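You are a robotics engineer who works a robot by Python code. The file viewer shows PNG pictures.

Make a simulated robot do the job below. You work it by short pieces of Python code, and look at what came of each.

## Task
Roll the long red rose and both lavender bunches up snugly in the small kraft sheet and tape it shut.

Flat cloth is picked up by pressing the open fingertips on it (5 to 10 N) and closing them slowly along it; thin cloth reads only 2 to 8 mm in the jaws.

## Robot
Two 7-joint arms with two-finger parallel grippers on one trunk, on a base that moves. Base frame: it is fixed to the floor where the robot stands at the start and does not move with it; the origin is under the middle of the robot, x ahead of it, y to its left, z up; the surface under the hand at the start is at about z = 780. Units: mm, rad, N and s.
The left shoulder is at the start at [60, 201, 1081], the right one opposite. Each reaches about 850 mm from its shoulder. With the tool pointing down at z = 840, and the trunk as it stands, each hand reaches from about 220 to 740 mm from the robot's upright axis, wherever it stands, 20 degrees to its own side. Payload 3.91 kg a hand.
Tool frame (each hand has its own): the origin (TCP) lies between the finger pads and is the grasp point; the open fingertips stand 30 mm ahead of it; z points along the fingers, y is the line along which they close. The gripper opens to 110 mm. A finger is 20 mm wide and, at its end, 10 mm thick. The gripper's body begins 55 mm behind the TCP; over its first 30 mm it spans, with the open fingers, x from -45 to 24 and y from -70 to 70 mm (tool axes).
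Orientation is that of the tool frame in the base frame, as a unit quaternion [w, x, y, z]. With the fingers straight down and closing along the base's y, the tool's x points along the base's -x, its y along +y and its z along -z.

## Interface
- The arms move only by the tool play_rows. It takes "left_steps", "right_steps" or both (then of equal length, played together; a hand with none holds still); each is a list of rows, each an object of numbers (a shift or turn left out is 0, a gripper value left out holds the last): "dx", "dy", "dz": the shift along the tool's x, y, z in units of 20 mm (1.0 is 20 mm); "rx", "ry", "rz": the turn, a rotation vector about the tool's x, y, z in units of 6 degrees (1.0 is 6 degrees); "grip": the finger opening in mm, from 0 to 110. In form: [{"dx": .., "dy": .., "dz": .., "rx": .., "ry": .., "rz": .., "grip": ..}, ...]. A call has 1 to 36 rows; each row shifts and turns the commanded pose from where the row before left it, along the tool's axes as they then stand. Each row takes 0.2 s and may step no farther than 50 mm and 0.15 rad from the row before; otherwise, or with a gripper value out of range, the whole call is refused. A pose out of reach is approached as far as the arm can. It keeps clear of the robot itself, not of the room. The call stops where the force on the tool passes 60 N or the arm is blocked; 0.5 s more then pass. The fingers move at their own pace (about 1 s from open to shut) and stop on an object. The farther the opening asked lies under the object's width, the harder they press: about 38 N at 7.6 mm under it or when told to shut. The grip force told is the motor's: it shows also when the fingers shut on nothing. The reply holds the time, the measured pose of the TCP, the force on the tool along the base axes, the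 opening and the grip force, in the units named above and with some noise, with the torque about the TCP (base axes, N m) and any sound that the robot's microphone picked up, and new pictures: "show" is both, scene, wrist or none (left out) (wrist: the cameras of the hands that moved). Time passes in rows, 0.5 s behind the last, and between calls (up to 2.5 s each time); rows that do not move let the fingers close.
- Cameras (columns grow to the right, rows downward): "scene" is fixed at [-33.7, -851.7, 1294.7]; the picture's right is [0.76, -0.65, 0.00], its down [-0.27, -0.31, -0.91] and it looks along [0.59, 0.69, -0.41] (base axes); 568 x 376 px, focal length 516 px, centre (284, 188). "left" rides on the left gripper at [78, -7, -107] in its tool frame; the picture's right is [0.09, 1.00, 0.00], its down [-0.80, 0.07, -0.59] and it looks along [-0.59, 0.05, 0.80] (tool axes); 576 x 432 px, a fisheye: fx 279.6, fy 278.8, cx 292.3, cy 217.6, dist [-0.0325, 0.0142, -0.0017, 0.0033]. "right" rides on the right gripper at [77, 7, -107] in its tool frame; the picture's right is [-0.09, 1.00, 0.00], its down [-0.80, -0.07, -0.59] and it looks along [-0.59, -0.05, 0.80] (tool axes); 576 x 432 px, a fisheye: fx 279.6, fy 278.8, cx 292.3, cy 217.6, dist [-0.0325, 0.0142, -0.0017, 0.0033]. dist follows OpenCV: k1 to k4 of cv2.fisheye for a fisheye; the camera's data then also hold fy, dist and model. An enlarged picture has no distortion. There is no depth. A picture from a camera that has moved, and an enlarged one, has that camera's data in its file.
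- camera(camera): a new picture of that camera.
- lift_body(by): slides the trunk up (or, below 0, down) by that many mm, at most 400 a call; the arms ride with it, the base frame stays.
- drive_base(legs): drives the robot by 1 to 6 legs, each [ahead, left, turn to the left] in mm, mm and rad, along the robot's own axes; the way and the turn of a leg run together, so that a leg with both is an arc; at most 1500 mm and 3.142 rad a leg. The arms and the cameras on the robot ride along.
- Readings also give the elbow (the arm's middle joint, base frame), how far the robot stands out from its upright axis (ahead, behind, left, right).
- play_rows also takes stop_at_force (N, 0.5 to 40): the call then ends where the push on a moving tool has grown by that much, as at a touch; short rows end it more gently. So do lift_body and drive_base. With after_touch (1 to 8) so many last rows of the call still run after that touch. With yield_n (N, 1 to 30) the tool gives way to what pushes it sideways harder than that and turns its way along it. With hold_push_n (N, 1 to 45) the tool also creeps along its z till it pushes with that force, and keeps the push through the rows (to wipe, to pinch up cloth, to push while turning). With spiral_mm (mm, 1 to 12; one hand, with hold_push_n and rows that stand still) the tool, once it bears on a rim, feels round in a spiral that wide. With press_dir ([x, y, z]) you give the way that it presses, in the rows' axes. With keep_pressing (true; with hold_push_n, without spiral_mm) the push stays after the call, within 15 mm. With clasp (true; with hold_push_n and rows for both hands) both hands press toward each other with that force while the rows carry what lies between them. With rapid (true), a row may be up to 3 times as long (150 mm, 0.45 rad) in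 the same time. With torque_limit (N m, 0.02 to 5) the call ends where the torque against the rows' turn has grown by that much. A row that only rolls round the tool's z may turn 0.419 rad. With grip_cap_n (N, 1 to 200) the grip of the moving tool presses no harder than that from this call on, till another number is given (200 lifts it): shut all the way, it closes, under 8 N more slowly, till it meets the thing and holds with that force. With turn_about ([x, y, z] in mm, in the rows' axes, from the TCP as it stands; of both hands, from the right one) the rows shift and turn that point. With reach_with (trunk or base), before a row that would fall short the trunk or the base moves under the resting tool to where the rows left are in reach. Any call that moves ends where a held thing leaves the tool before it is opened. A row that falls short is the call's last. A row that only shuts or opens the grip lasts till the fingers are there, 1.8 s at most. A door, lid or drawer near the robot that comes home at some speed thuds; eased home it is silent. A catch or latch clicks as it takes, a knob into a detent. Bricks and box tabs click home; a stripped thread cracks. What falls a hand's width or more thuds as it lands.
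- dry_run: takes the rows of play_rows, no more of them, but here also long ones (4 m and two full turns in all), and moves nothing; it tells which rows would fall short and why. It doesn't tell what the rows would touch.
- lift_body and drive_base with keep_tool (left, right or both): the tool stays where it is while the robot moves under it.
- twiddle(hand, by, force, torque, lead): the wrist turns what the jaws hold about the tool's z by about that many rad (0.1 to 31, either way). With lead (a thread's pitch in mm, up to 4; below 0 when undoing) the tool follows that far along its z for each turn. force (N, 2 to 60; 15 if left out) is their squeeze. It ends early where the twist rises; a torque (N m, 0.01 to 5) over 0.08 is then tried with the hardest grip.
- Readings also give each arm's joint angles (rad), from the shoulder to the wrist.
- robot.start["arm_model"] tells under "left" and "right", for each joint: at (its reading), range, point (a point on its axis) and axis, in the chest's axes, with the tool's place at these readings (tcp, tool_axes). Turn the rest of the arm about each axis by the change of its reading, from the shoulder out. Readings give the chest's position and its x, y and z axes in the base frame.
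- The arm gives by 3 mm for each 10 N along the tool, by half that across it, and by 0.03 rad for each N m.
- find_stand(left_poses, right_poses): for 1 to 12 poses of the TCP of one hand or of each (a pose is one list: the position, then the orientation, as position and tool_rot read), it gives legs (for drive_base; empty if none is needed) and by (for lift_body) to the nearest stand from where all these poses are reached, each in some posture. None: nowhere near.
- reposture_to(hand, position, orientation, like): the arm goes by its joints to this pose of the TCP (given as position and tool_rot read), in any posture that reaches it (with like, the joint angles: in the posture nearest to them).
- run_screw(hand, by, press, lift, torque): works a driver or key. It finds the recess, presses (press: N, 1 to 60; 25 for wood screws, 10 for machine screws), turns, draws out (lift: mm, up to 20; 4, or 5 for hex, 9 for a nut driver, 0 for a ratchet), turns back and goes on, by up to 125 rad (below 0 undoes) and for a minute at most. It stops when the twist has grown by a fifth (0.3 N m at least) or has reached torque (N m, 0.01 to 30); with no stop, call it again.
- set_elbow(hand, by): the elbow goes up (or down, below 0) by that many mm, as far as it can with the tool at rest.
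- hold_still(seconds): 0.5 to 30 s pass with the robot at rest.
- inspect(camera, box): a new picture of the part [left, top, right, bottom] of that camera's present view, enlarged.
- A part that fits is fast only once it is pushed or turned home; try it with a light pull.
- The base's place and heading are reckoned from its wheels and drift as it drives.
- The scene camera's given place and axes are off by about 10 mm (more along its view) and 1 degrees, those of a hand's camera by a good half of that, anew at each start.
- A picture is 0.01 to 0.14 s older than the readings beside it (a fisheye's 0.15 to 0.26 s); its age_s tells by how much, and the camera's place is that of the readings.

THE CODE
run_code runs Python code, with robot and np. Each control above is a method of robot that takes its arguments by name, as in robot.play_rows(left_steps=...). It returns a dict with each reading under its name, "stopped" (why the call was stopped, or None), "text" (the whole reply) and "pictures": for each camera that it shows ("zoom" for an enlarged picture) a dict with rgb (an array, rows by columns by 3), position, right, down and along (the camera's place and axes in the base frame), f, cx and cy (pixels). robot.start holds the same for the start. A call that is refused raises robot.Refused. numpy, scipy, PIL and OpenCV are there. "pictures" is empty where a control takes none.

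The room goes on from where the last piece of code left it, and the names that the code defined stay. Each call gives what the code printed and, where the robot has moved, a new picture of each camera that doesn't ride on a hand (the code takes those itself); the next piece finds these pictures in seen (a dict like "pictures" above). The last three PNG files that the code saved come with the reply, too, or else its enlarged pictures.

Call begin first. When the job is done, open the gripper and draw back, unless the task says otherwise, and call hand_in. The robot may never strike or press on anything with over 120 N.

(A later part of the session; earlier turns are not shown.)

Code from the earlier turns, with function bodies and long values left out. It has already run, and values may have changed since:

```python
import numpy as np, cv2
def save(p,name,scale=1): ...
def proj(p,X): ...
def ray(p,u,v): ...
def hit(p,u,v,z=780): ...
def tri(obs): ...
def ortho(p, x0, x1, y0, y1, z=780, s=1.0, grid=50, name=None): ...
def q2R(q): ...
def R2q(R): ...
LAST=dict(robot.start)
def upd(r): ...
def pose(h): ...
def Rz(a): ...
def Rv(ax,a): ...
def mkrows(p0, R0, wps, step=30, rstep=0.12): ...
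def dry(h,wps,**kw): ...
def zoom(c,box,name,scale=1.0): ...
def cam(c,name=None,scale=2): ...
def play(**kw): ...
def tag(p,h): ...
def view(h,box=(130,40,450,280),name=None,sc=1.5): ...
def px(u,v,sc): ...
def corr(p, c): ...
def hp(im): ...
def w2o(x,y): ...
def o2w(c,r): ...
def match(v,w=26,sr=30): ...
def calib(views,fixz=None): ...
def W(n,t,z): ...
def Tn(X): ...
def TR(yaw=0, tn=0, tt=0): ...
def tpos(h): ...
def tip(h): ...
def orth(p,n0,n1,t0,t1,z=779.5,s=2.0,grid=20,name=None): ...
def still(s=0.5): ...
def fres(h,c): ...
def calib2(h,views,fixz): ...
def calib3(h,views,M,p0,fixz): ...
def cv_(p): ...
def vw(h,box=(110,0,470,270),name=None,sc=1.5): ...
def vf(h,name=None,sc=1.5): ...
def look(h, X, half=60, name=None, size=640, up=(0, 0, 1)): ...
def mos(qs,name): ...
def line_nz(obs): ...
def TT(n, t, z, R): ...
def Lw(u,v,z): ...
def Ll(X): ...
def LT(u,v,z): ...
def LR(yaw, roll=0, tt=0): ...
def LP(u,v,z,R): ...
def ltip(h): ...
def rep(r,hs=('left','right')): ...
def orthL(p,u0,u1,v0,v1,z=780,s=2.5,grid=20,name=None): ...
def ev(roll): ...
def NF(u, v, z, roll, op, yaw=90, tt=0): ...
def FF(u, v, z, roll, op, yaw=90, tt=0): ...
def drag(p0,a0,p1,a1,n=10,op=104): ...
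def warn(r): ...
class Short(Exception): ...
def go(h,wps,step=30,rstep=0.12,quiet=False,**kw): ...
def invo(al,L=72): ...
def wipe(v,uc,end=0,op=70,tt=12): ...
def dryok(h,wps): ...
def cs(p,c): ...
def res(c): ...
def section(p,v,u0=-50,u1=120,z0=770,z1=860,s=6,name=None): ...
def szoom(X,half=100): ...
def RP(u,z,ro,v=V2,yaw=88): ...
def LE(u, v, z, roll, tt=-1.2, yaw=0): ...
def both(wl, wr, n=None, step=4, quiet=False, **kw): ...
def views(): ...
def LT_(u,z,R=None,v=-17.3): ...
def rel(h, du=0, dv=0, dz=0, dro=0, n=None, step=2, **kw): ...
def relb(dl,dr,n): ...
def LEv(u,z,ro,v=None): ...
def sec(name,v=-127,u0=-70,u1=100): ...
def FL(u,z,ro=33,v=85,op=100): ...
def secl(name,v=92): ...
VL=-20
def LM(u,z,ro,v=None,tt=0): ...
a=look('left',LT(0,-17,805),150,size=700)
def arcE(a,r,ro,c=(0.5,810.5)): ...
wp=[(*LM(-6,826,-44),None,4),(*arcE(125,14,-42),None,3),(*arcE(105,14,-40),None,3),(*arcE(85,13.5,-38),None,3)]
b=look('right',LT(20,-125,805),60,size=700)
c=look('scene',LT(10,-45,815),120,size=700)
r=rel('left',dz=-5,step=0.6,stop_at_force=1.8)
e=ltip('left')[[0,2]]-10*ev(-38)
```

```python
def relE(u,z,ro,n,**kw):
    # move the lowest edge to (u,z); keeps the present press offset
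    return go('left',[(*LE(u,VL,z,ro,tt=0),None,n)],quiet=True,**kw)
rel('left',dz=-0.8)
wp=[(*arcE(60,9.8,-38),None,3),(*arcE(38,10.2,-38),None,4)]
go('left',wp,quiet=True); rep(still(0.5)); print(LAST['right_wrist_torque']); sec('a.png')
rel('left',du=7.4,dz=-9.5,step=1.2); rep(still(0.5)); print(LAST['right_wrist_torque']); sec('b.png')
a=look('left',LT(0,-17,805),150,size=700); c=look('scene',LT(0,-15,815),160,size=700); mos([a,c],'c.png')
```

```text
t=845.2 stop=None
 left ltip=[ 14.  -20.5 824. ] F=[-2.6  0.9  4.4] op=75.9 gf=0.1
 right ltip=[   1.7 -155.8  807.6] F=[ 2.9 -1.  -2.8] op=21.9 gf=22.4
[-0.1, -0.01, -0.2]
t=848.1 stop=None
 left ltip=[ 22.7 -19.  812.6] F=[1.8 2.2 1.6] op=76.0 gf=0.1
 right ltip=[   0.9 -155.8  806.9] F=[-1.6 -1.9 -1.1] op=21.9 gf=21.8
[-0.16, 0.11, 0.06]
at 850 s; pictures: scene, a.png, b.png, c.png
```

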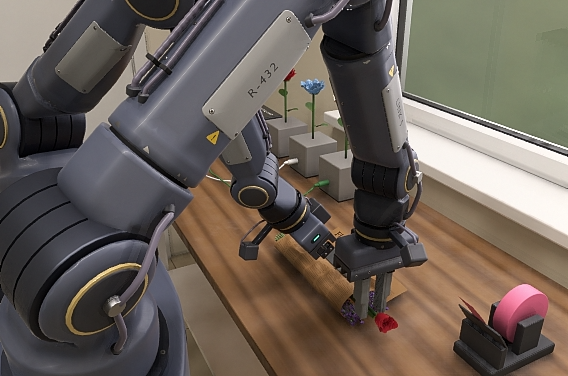

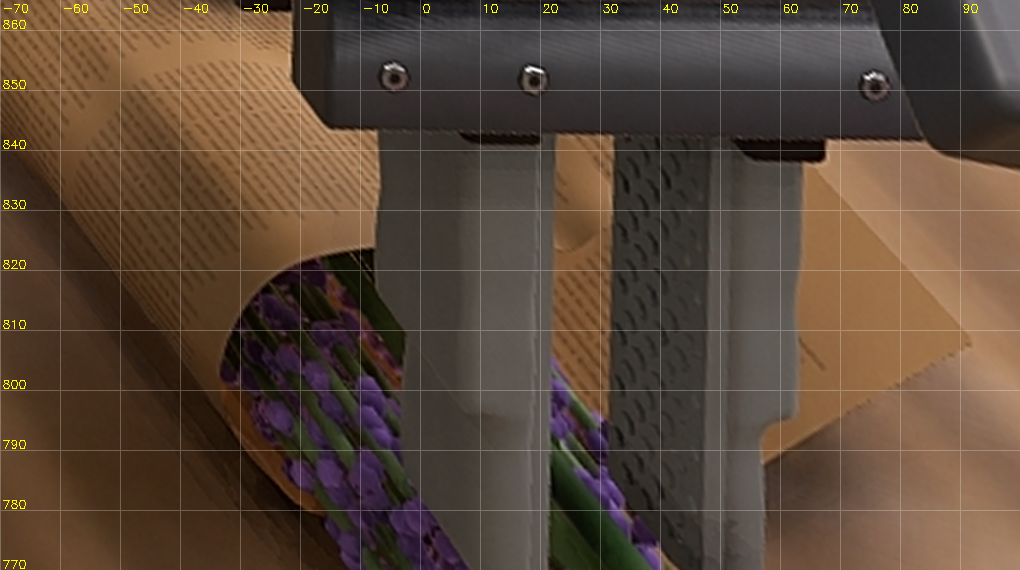

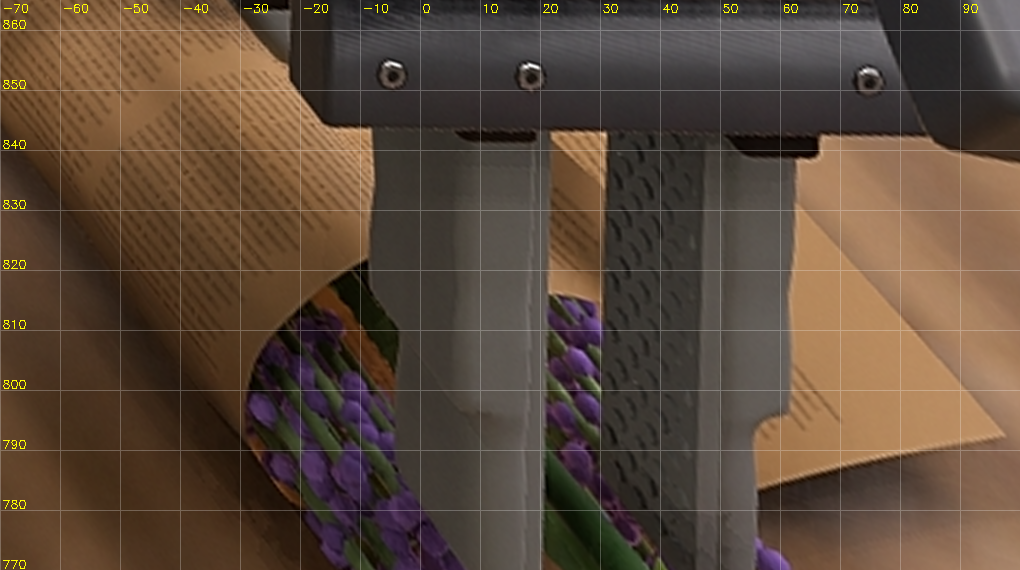

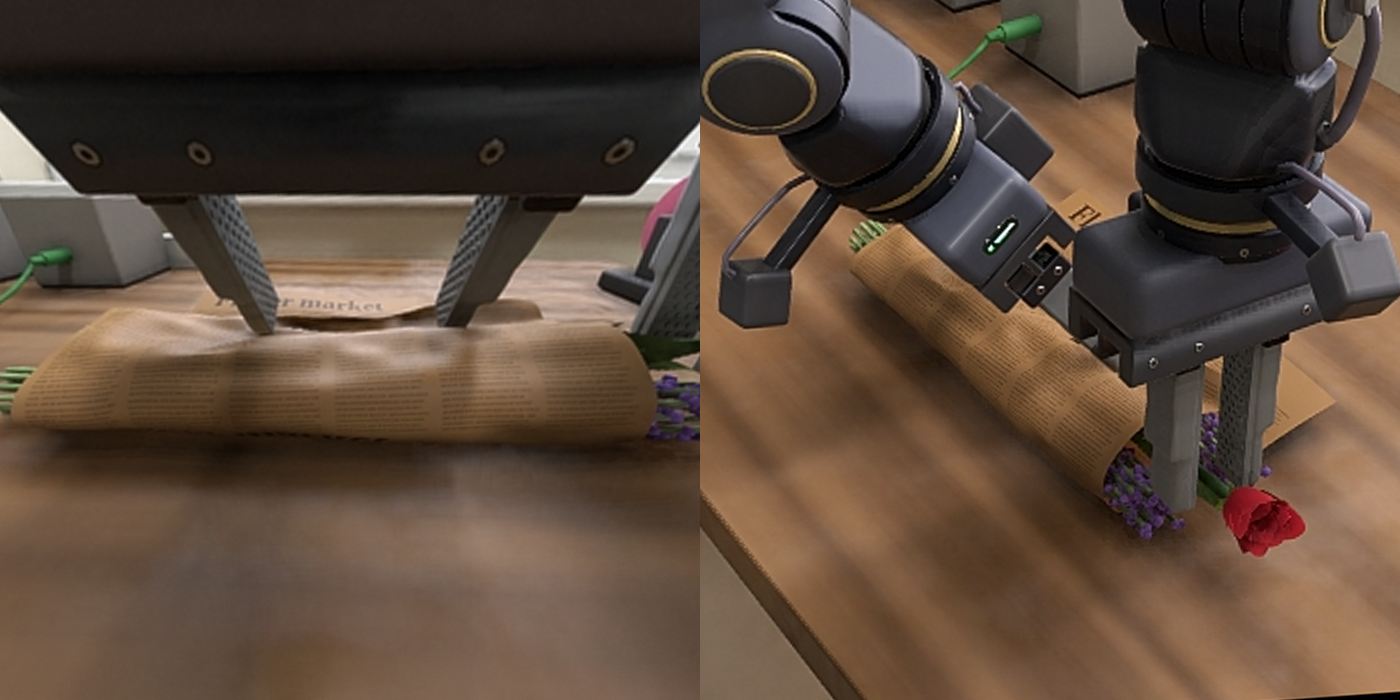

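```python
q=look('right',LT(10,-135,800),70,size=900,up=(0,1,0),name='a.png')
orthL(q,-60,80,-210,-90,z=795,s=6,grid=10,name='b.png')
c=look('scene',LT(10,-130,805),70,size=900,name='c.png')
```

```text
at 854 s; pictures: a.png, b.png, c.png
```

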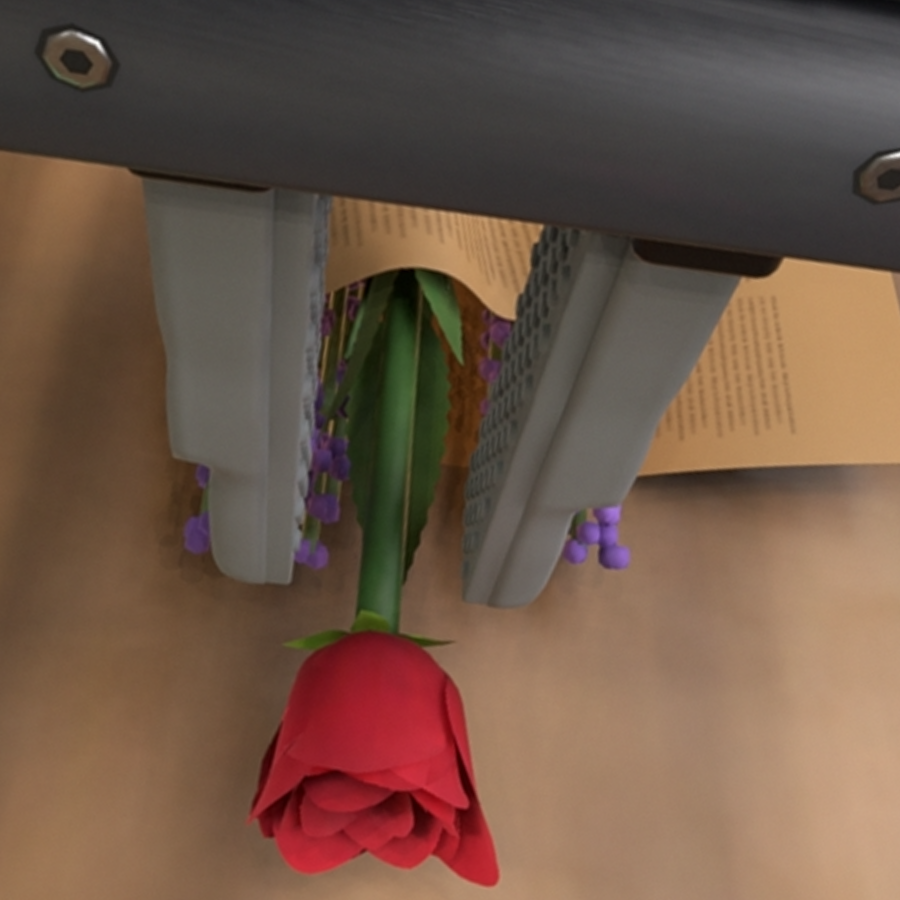

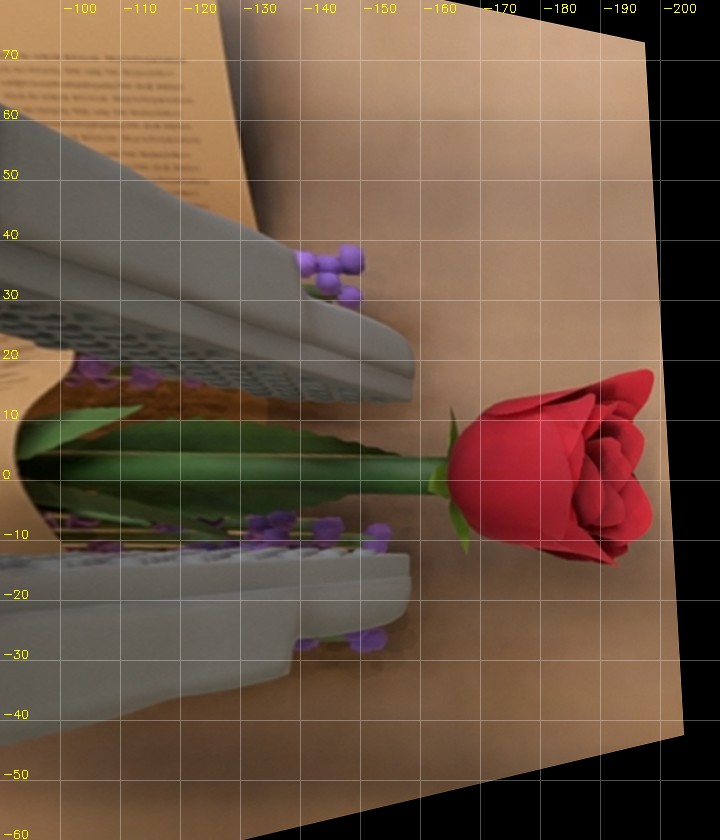

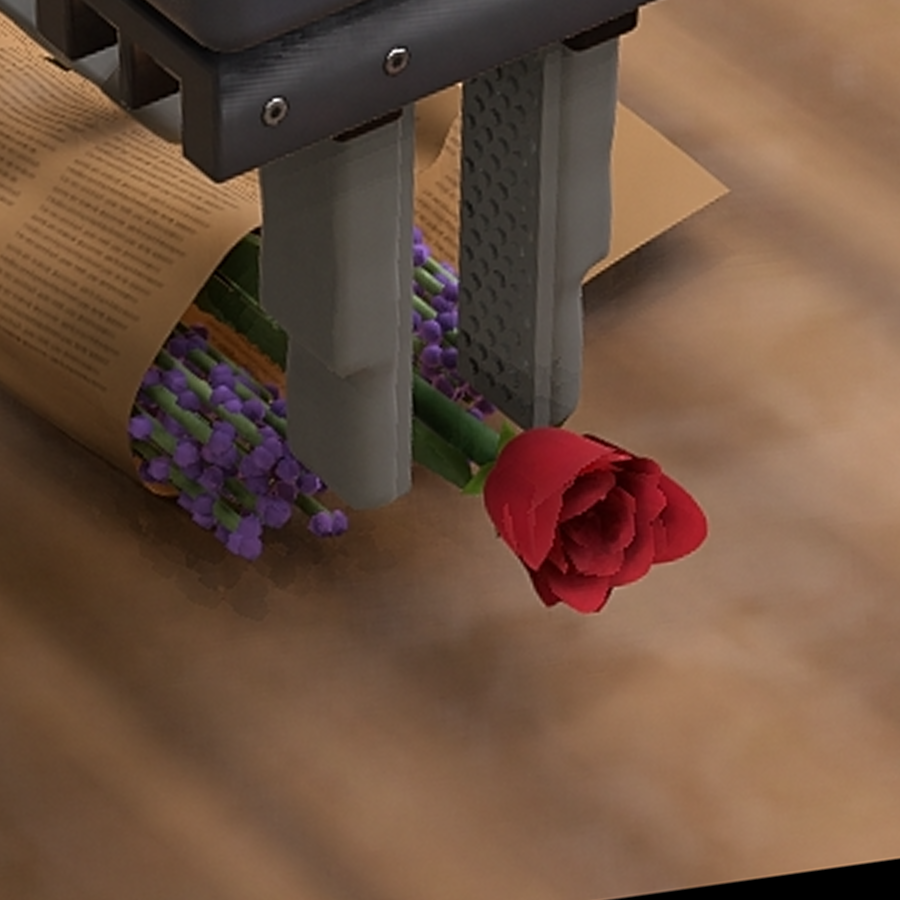

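```python
rel('left',du=-3,dz=14,step=2.5)
Ra=LR(0,-30); Rb=LR(-45,-5,-12); Rc=LR(-90,0,-25)
wp=[(LP(10,-15,865,Ra),Ra,76,5),(LP(10,30,885,Ra),Ra,76,3),(LP(10,85,885,Rb),Rb,80,8),(LP(3,130,850,Rc),Rc,80,9)]
print(dryok('left',wp)); go('left',wp); print(LAST['left_joint angles'])
a=secl('b.png',92); save(a,'a.png'); sec('c.png')
```

```text
True
t=864.3 stop=None
 left ltip=[  2.2 128.5 850.4] F=[ 0.4  0.3 -0.1] op=80.2 gf=0.2
[0.517, 0.749, 0.447, 1.791, -0.326, 0.707, -1.51]
at 864 s; pictures: scene, b.png, a.png, c.png
```

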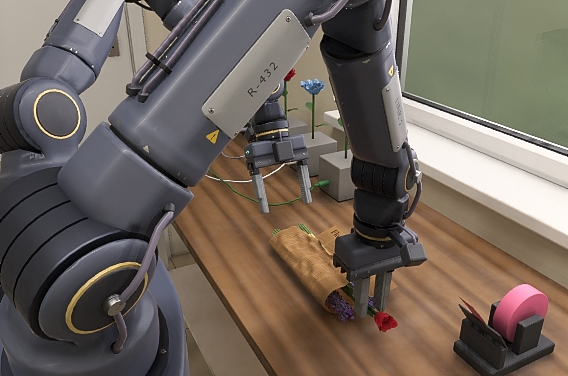

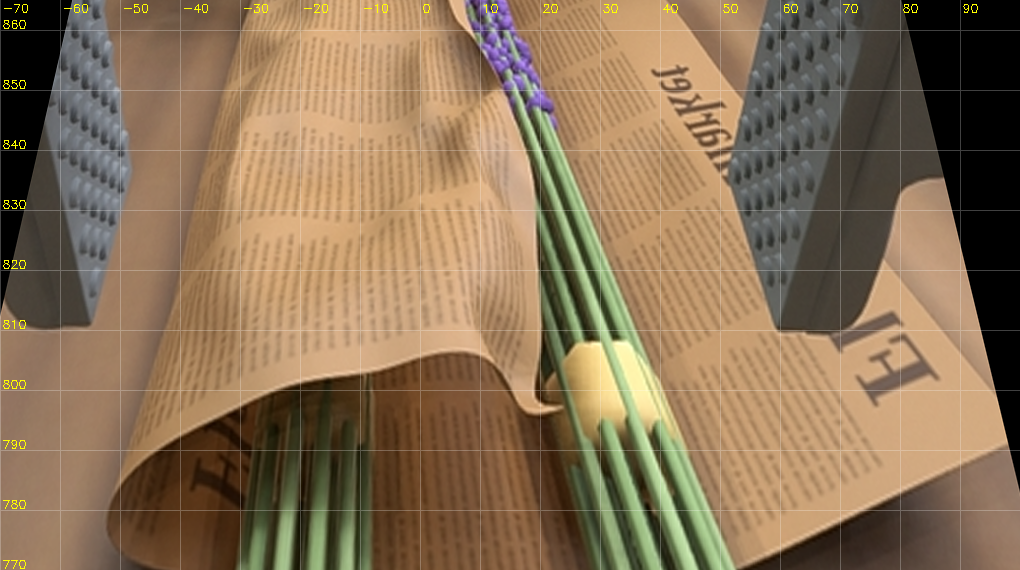

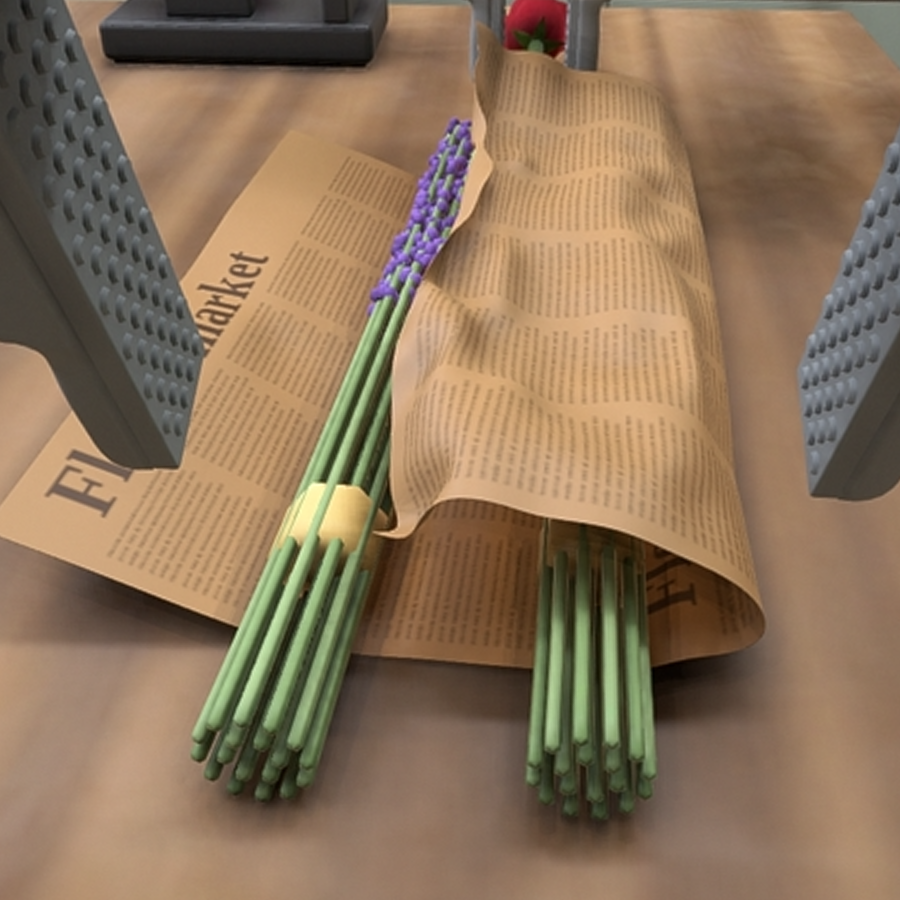

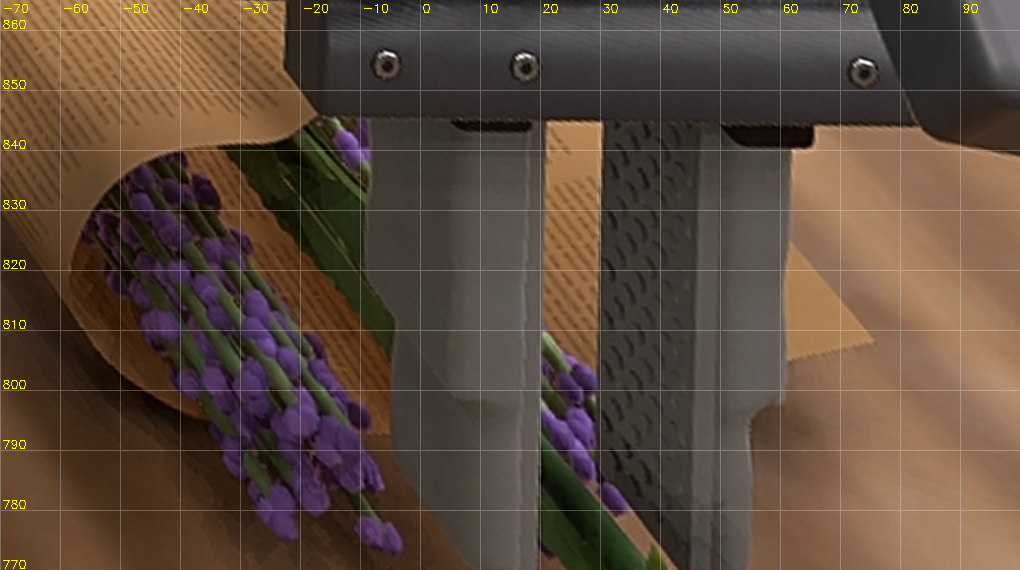

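```python
for nm,(x,y,z) in dict(Bend=(255,757,790),Aend=(590,772,790),Bband=(325,515,797),sheet=(450,661,780),sheet2=(300,640,780.5)).items(): print(nm,Ll(hit(a,x,y,z)).round(1))
q=look('right',LT(0,-125,800),70,size=900,up=(0,1,0),name='a.png')
orthL(q,-70,80,-210,-80,z=793,s=6,grid=10,name='b.png')
a2=secl('c.png',110)
```

```text
Bend [ 36.1 140.3 790. ]
Aend [-16.7 138.9 790. ]
Bband [ 33.7  87.5 797. ]
sheet [  7.8 107.5 780. ]
sheet2 [ 36.5 104.9 780.5]
at 864 s; pictures: a.png, b.png, c.png
```

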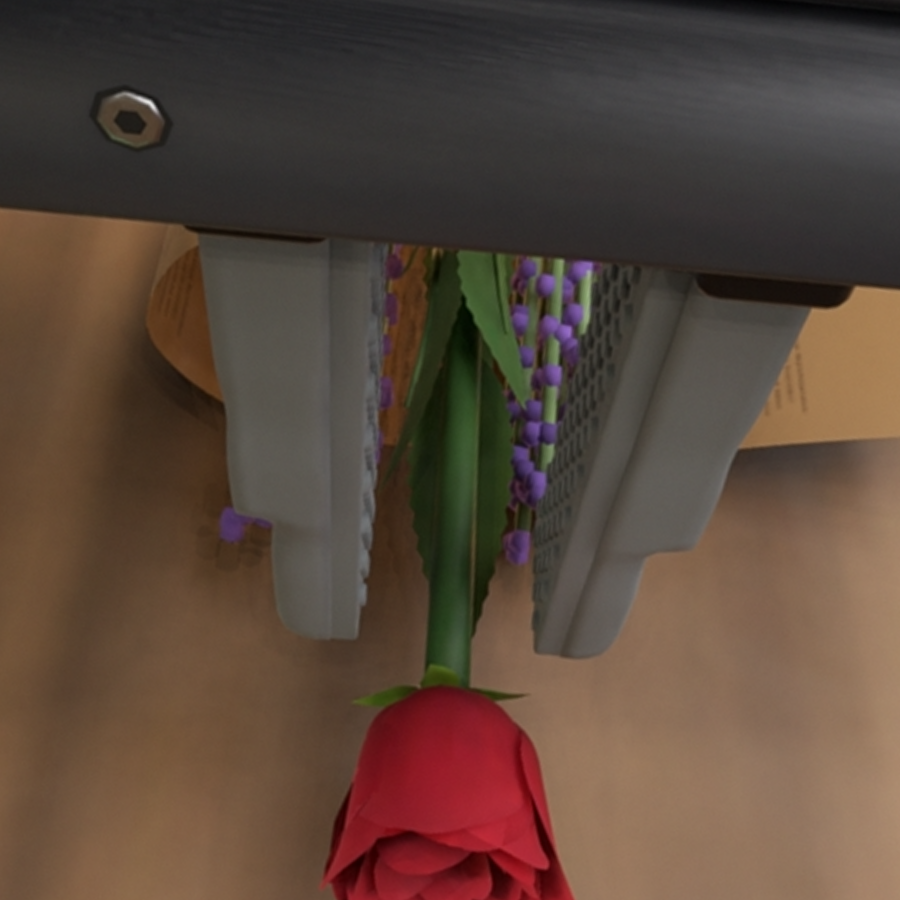

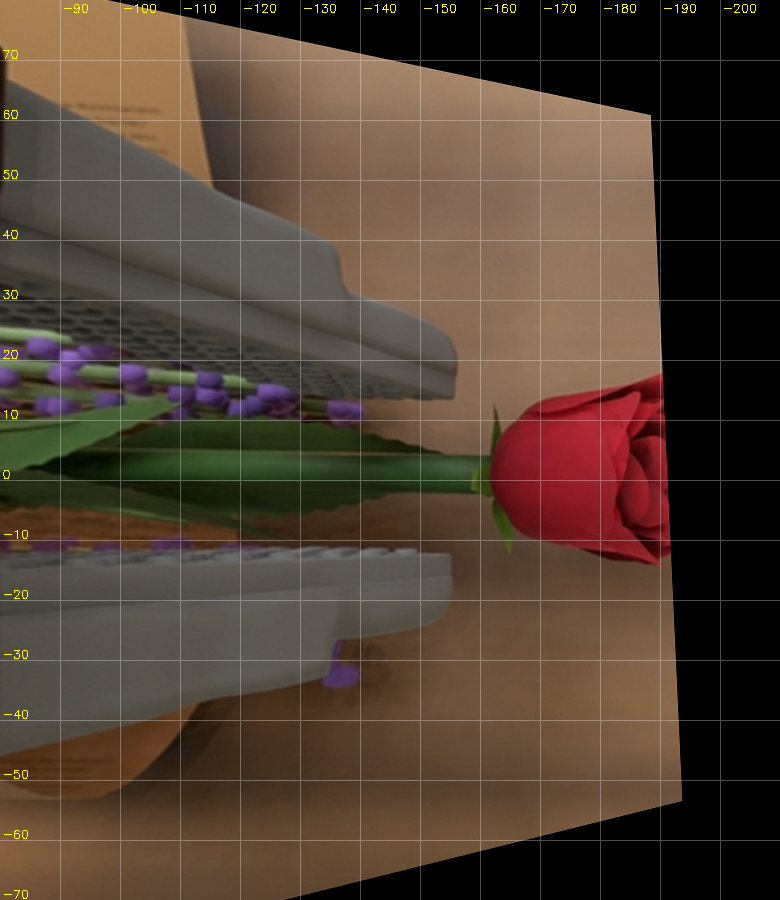

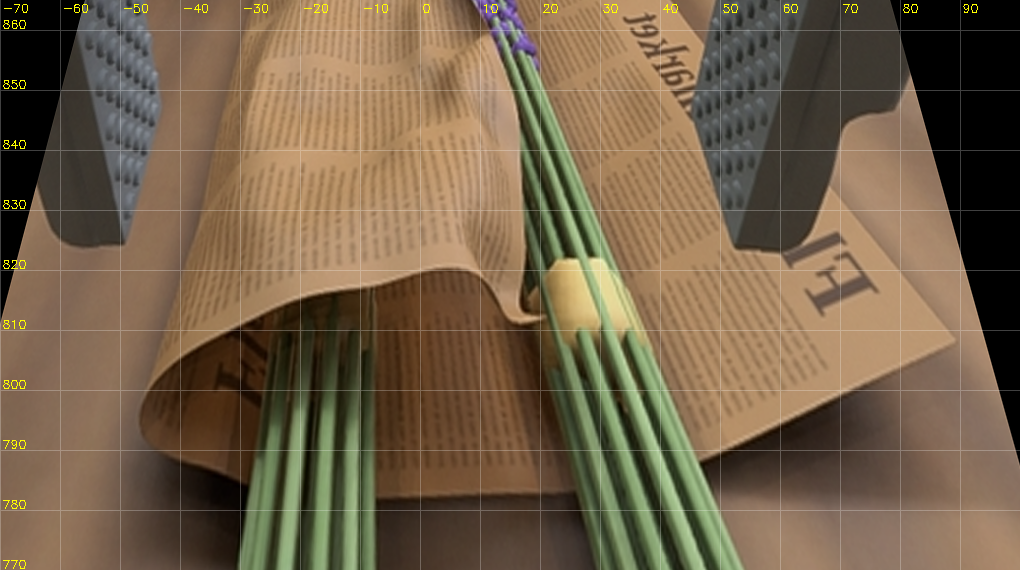

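```python
RG=LR(89,0,6.5)
go('right',[(LP(0,-154,811,RG),RG,None,6)]); print(LAST['right_wrist_torque'])
RS=LR(-91,0,-14)
wp=[(LP(9.7,127,815,RS),RS,86,6),(LP(9.7,126,795,RS),RS,86,5)]
print(dryok('left',wp)); go('left',wp,quiet=True); still(0.5)
t_=ltip('left'); r=rel('left',du=9.7-t_[0],dv=126-t_[1],dz=784.5-t_[2],stop_at_force=3); print(r['stopped']); rep(still(0.5))
a=look('left',LT(0,115,795),80,size=900,name='a.png'); sec('b.png',-112)
```

```text
t=866.1 stop=None
 right ltip=[   1.4 -153.3  811.3] F=[-0.2 -0.4 -0.4] op=21.9 gf=21.2
[-0.01, 0.01, 0.03]
True
None
t=871.3 stop=None
 left ltip=[ 10.1 123.1 784.7] F=[ 0.1  0.4 -0.4] op=85.9 gf=0.0
 right ltip=[   1.4 -153.4  811.3] F=[-0.2  0.2  0. ] op=21.9 gf=21.4
at 871 s; pictures: scene, a.png, b.png
```

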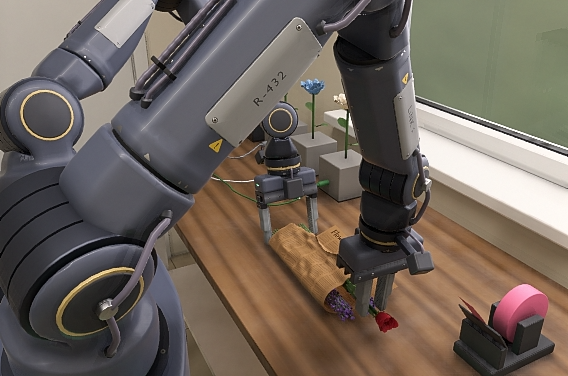

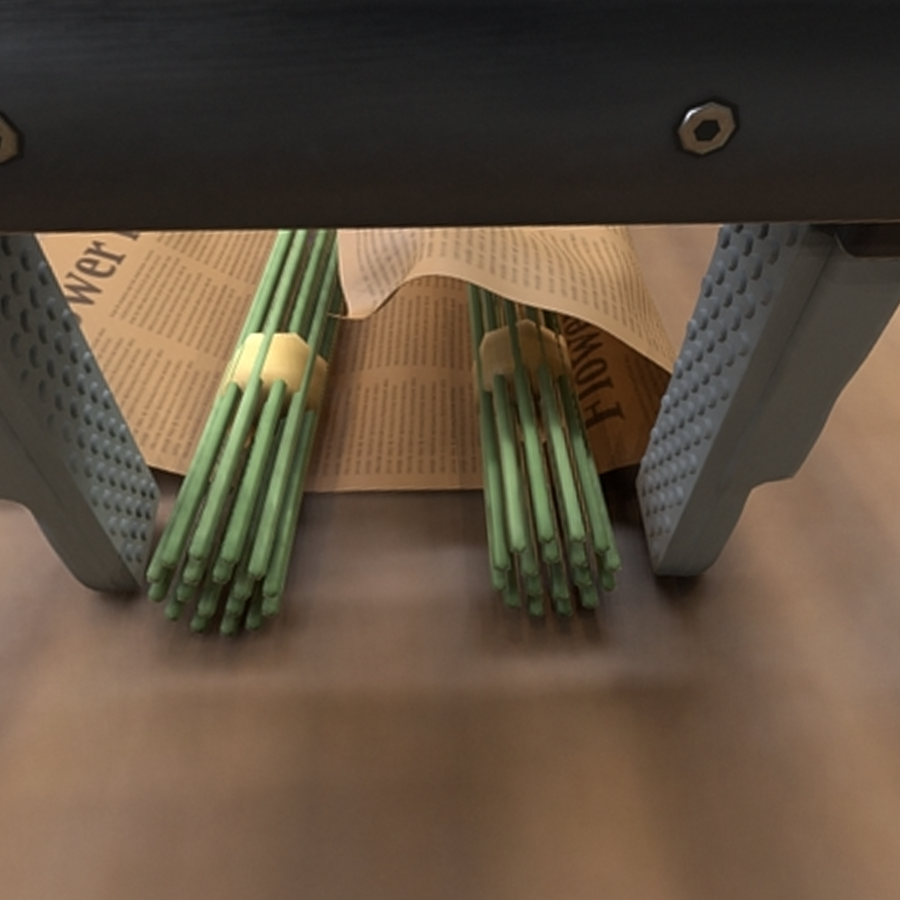

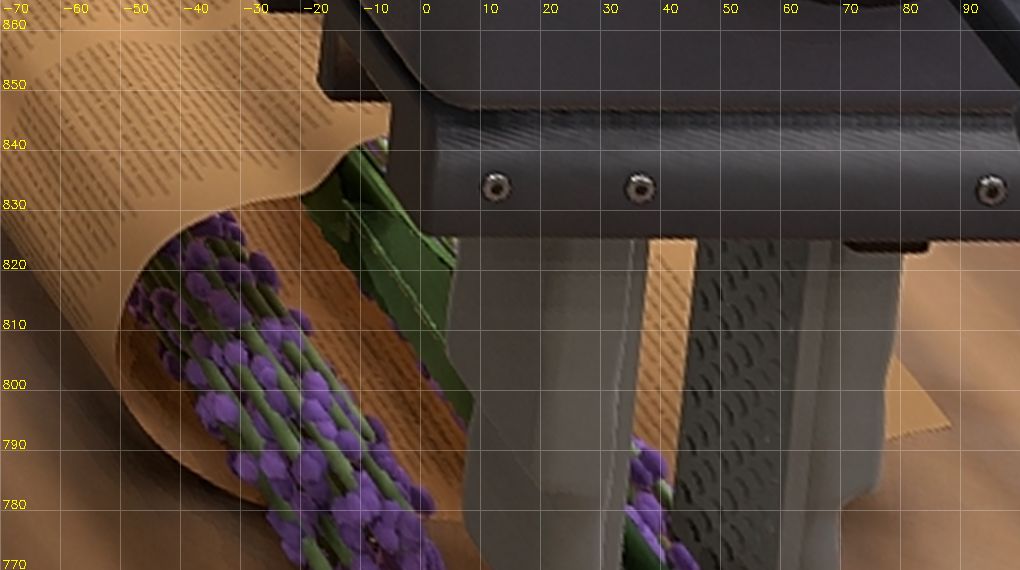

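```python
wp=[]
for op in range(82,41,-4):
    near=-33+min(4,(86-op)*0.3)
    wp.append((LP(near+op/2,125,784.7,RS),RS,op,1))
go('left',wp,quiet=True,grip_cap_n=12); rep(still(0.8))
a=look('left',LT(0,115,795),80,size=700)
p,R=pose('left'); go('left',[(p+R[:,2]*0.02,R,30,5)],quiet=True); rep(still(0.8))
b=look('left',LT(0,115,795),80,size=700); mos([a,b],'a.png'); sec('b.png',-112)
q=look('right',LT(0,-125,800),70,size=900,up=(0,1,0))
orthL(q,-70,80,-210,-80,z=793,s=6,grid=10,name='c.png')
```

```text
t=875.3 stop=None
 left ltip=[ -8.  127.9 784.3] F=[-0.   0.1  0. ] op=47.2 gf=0.0
 right ltip=[   1.4 -153.4  811.3] F=[-0.  -0.2  0.2] op=21.9 gf=21.9
t=882.1 stop=None
 left ltip=[ -8.4 127.4 784.6] F=[0.8 0.2 0.1] op=39.0 gf=11.0
 right ltip=[   1.2 -153.5  811.4] F=[-0.9 -0.1  0.5] op=21.9 gf=21.6
at 883 s; pictures: scene, a.png, b.png, c.png
```

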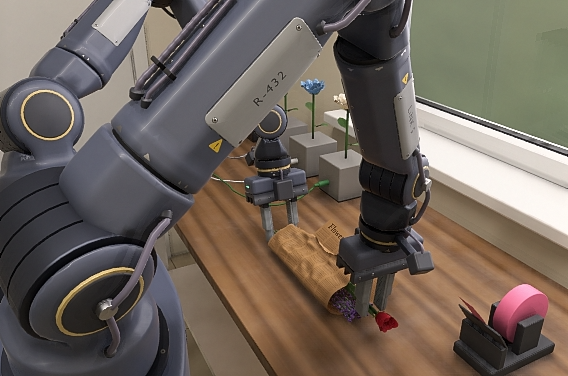

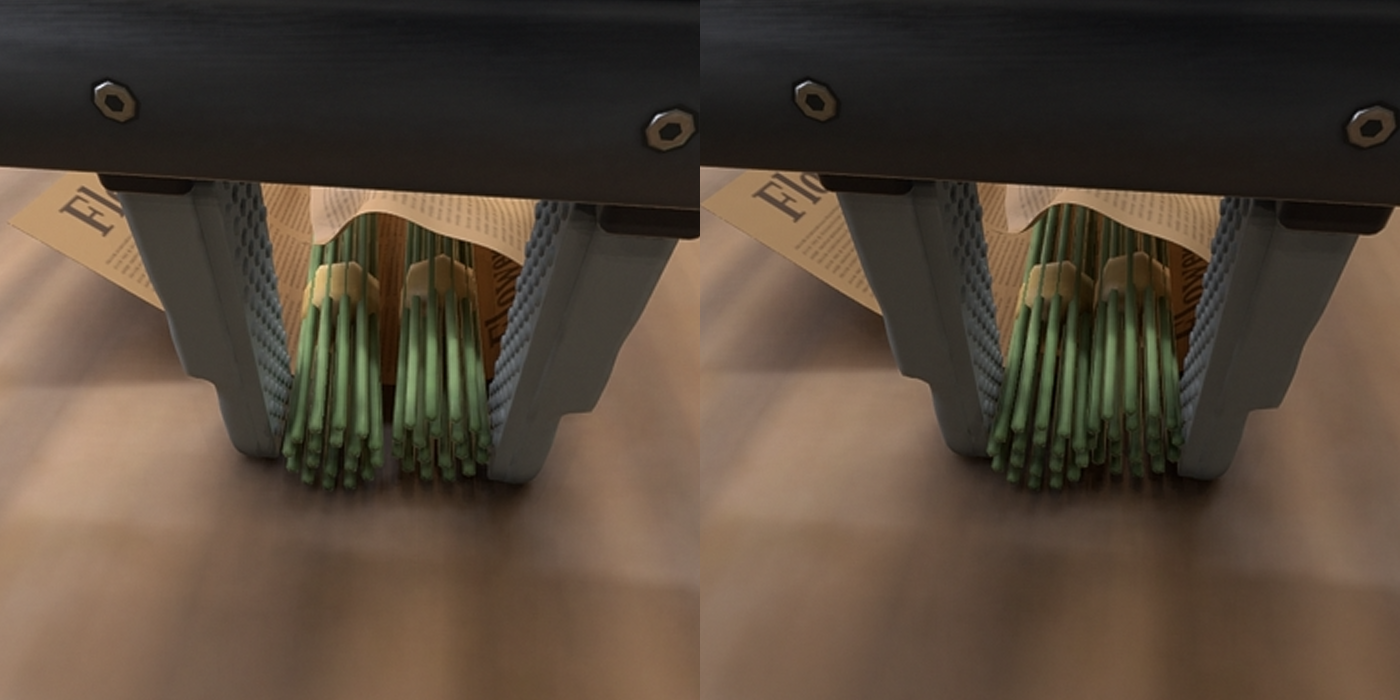

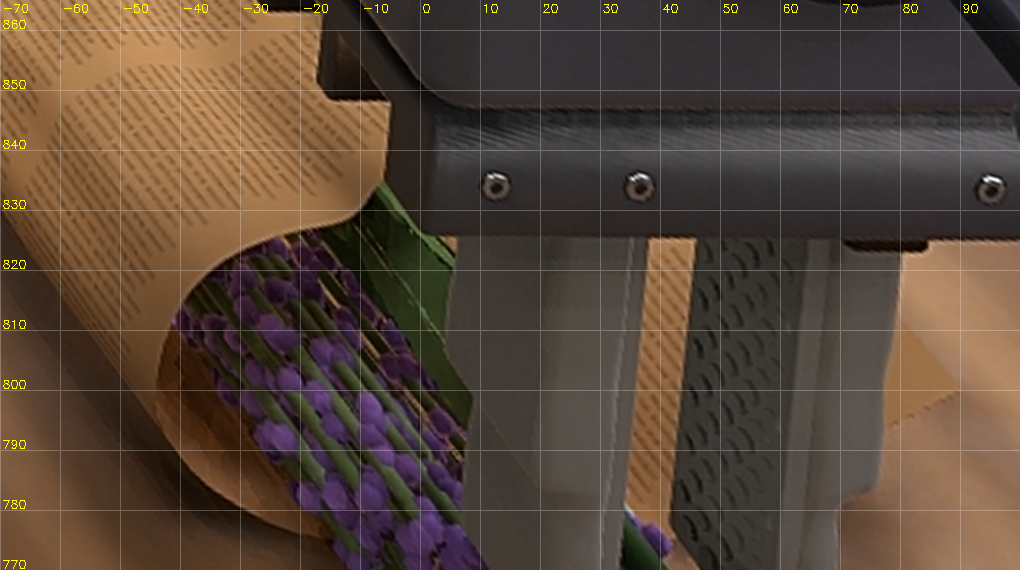

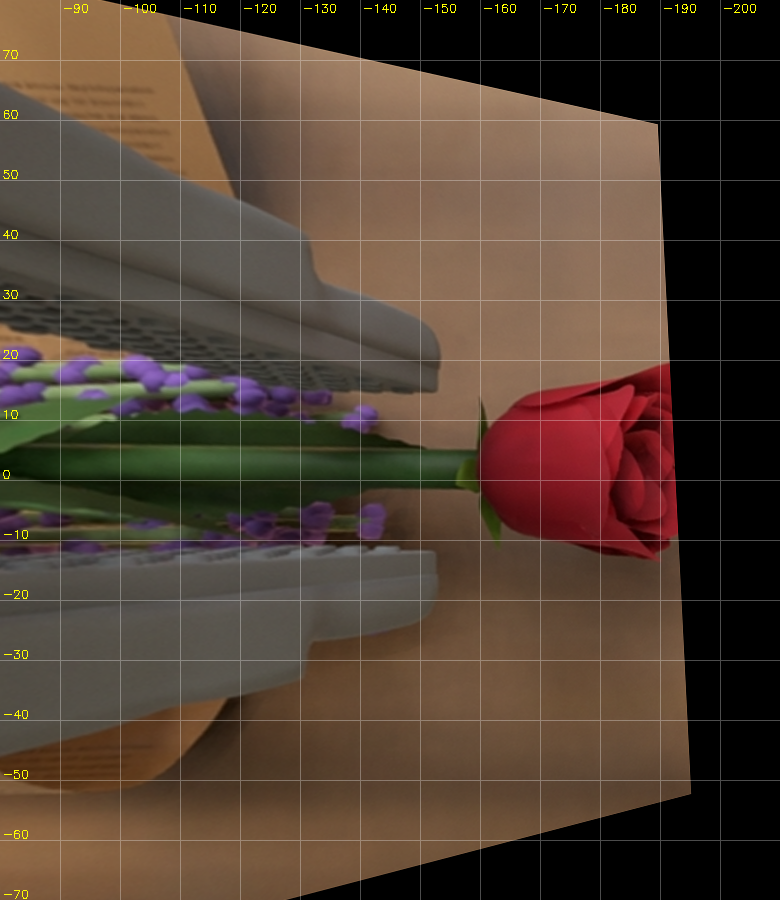

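```python
RG=LR(89.5,0,7.5)
go('right',[(LP(-6,-152,813.5,RG),RG,None,6)],quiet=True); rep(still(0.6)); print(LAST['right_wrist_torque'],LAST['left_wrist_torque'])
a=look('left',LT(0,100,800),95,size=900); section(a,106,u0=-80,u1=100,z0=770,z1=865,name='a.png')
sec('b.png',-116)
c=look('scene',LT(0,0,800),170,size=1000); orthL(c,-90,130,-200,160,z=796,s=3,grid=20,name='c.png')
```

```text
t=887.5 stop=None
 left ltip=[ -8.6 127.4 784.6] F=[-0.2 -0.1  0. ] op=38.9 gf=9.8
 right ltip=[  -6.1 -152.8  813.1] F=[ 0.  -0.3 -0.2] op=21.9 gf=21.4
[-0.04, 0.03, 0.01] [0.0, 0.0, 0.05]
at 889 s; pictures: scene, a.png, b.png, c.png
```

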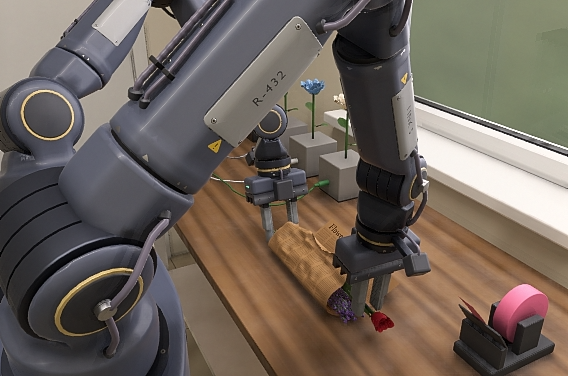

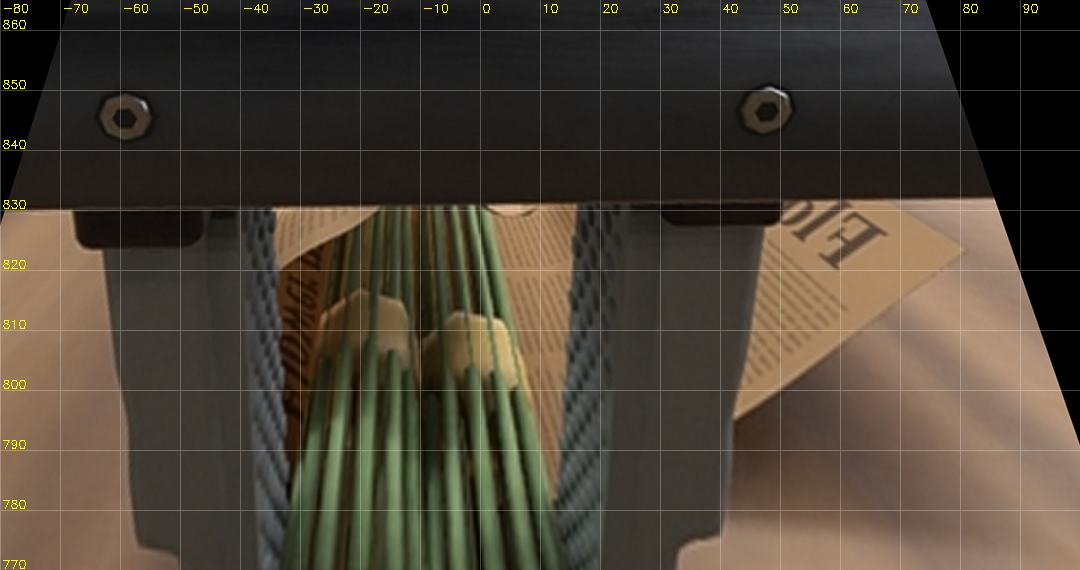

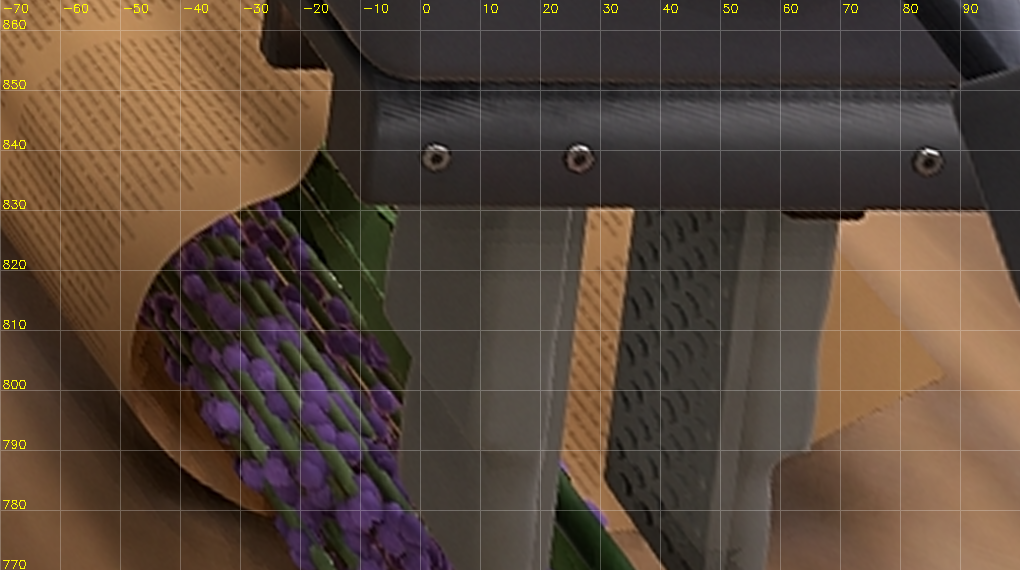

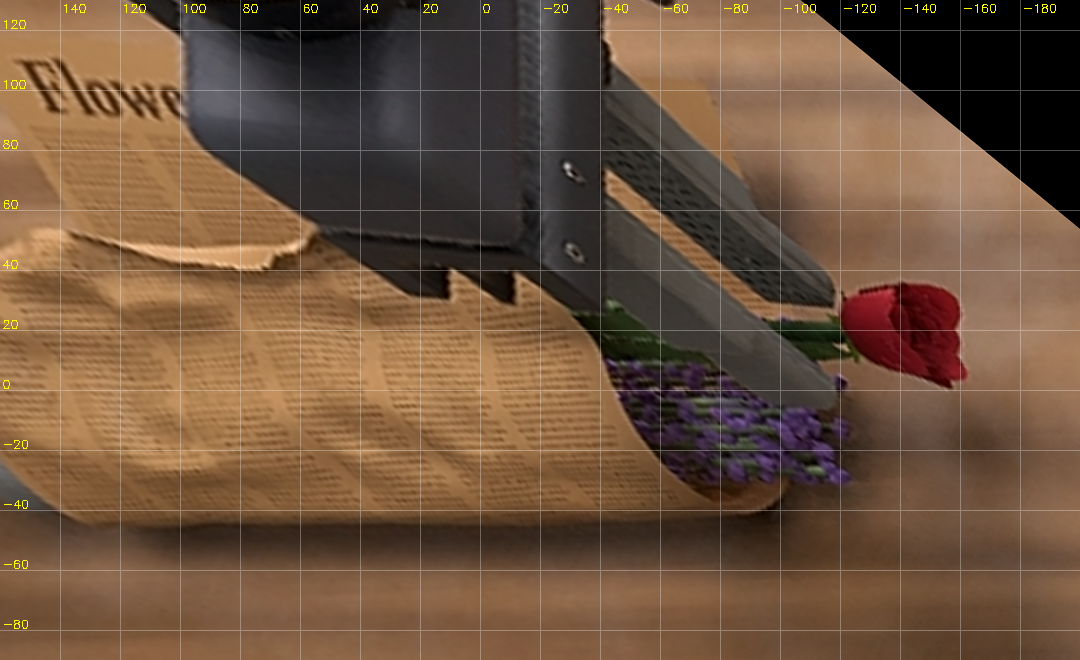

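```python
p,R=pose('left'); go('left',[(p+R[:,2]*0.02,R,25,3)],quiet=True,grip_cap_n=22); rep(still(0.6),('left',))
RG=LR(89.5,0,6)
go('right',[(LP(-8.7,-147,812,RG),RG,None,5)],quiet=True); rep(still(0.6),('right',)); print(LAST['right_wrist_torque'])
r=rel('right',dz=-4,step=0.7,stop_at_force=1.5); print(r['stopped']); rep(still(0.6),('right',)); print(LAST['right_wrist_torque'])
q=look('right',LT(-8,-125,800),70,size=900,up=(0,1,0))
orthL(q,-70,80,-210,-80,z=800,s=6,grid=10,name='c.png'); sec('b.png',-116)
```

```text
t=897.7 stop=None
 left ltip=[ -8.2 127.5 784.1] F=[0.3 0.1 0.2] op=38.1 gf=22.0
t=899.6 stop=None
 right ltip=[  -8.5 -146.6  811.7] F=[0.2 0.2 0. ] op=21.9 gf=21.6
[0.01, -0.01, -0.01]
stopped in row 3 (right hand): the force on the tool changed by as much as was asked; the commanded pose now lies on the row's line, as far along as the tool got
t=901.5 stop=None
 right ltip=[  -9.6 -146.3  811.8] F=[0.3 0.2 0.1] op=21.9 gf=21.6
[-0.01, 0.02, -0.02]
at 903 s; pictures: scene, c.png, b.png
```

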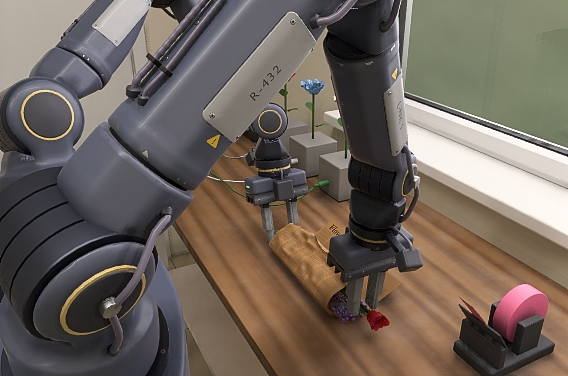

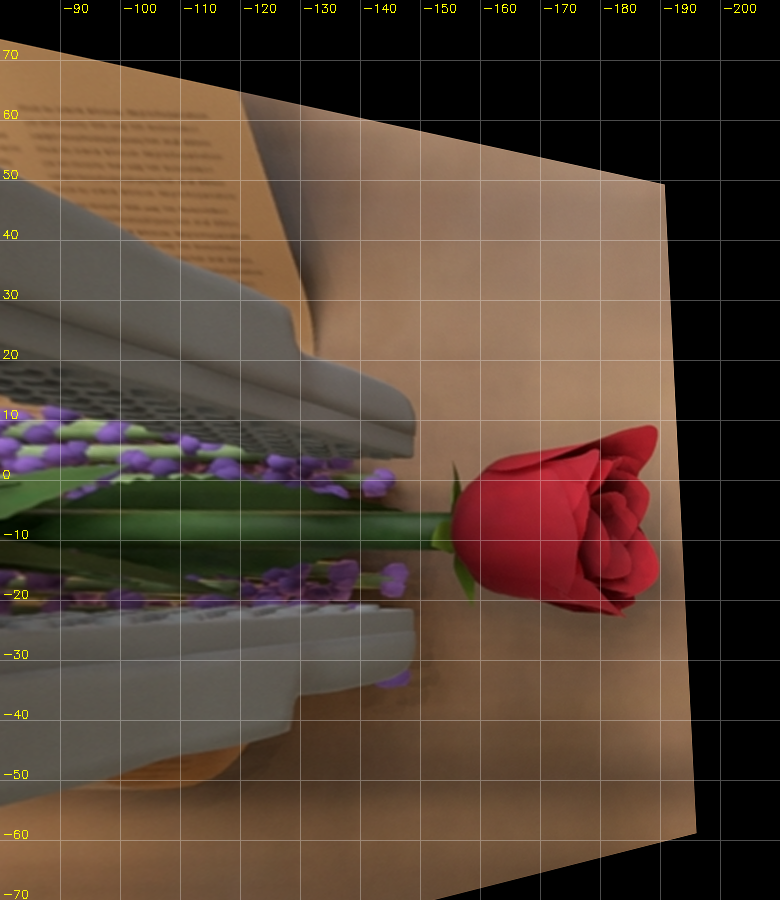

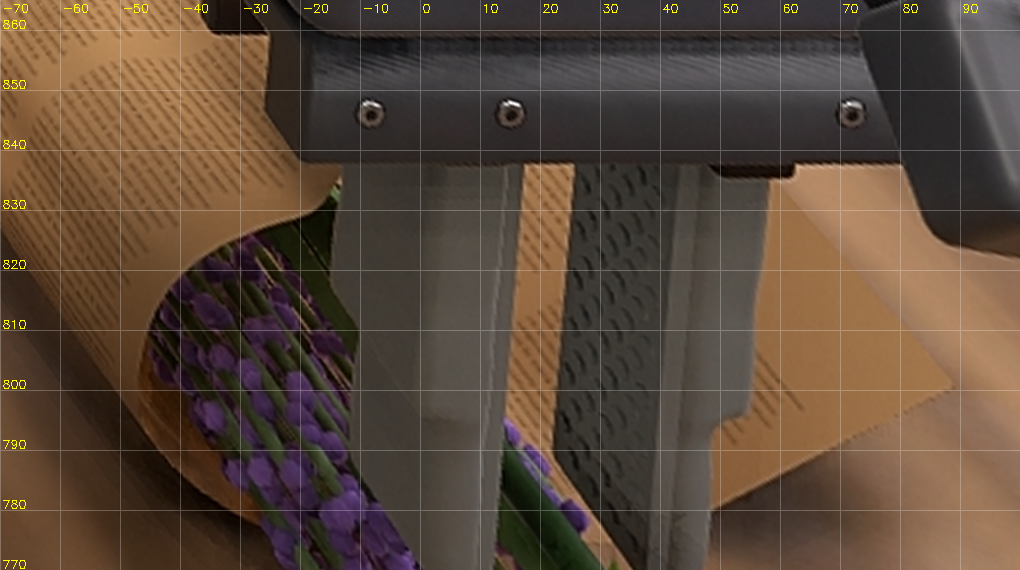

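```python
p,R=pose('right')
go('right',[(p+np.array([0,0,0.3]),R,27,3),(p+np.array([0,0,0.6]),R,36,3)],quiet=True,grip_cap_n=200)
RG=LR(89.5,0,3)
go('right',[(LP(-9,-149,835,RG),RG,40,5),(LP(-5,-165,875,RG),RG,70,5)])
q=look('right',LT(-8,-125,800),70,size=900,up=(0,1,0),name='a.png')
sec('b.png',-119)
c=look('scene',LT(0,-15,810),160,size=900,name='c.png')
```

```text
t=909.3 stop=None
 right ltip=[  -6.4 -163.6  875.6] F=[-0.8 -0.3  0. ] op=69.9 gf=0.1
at 911 s; pictures: scene, a.png, b.png, c.png
```

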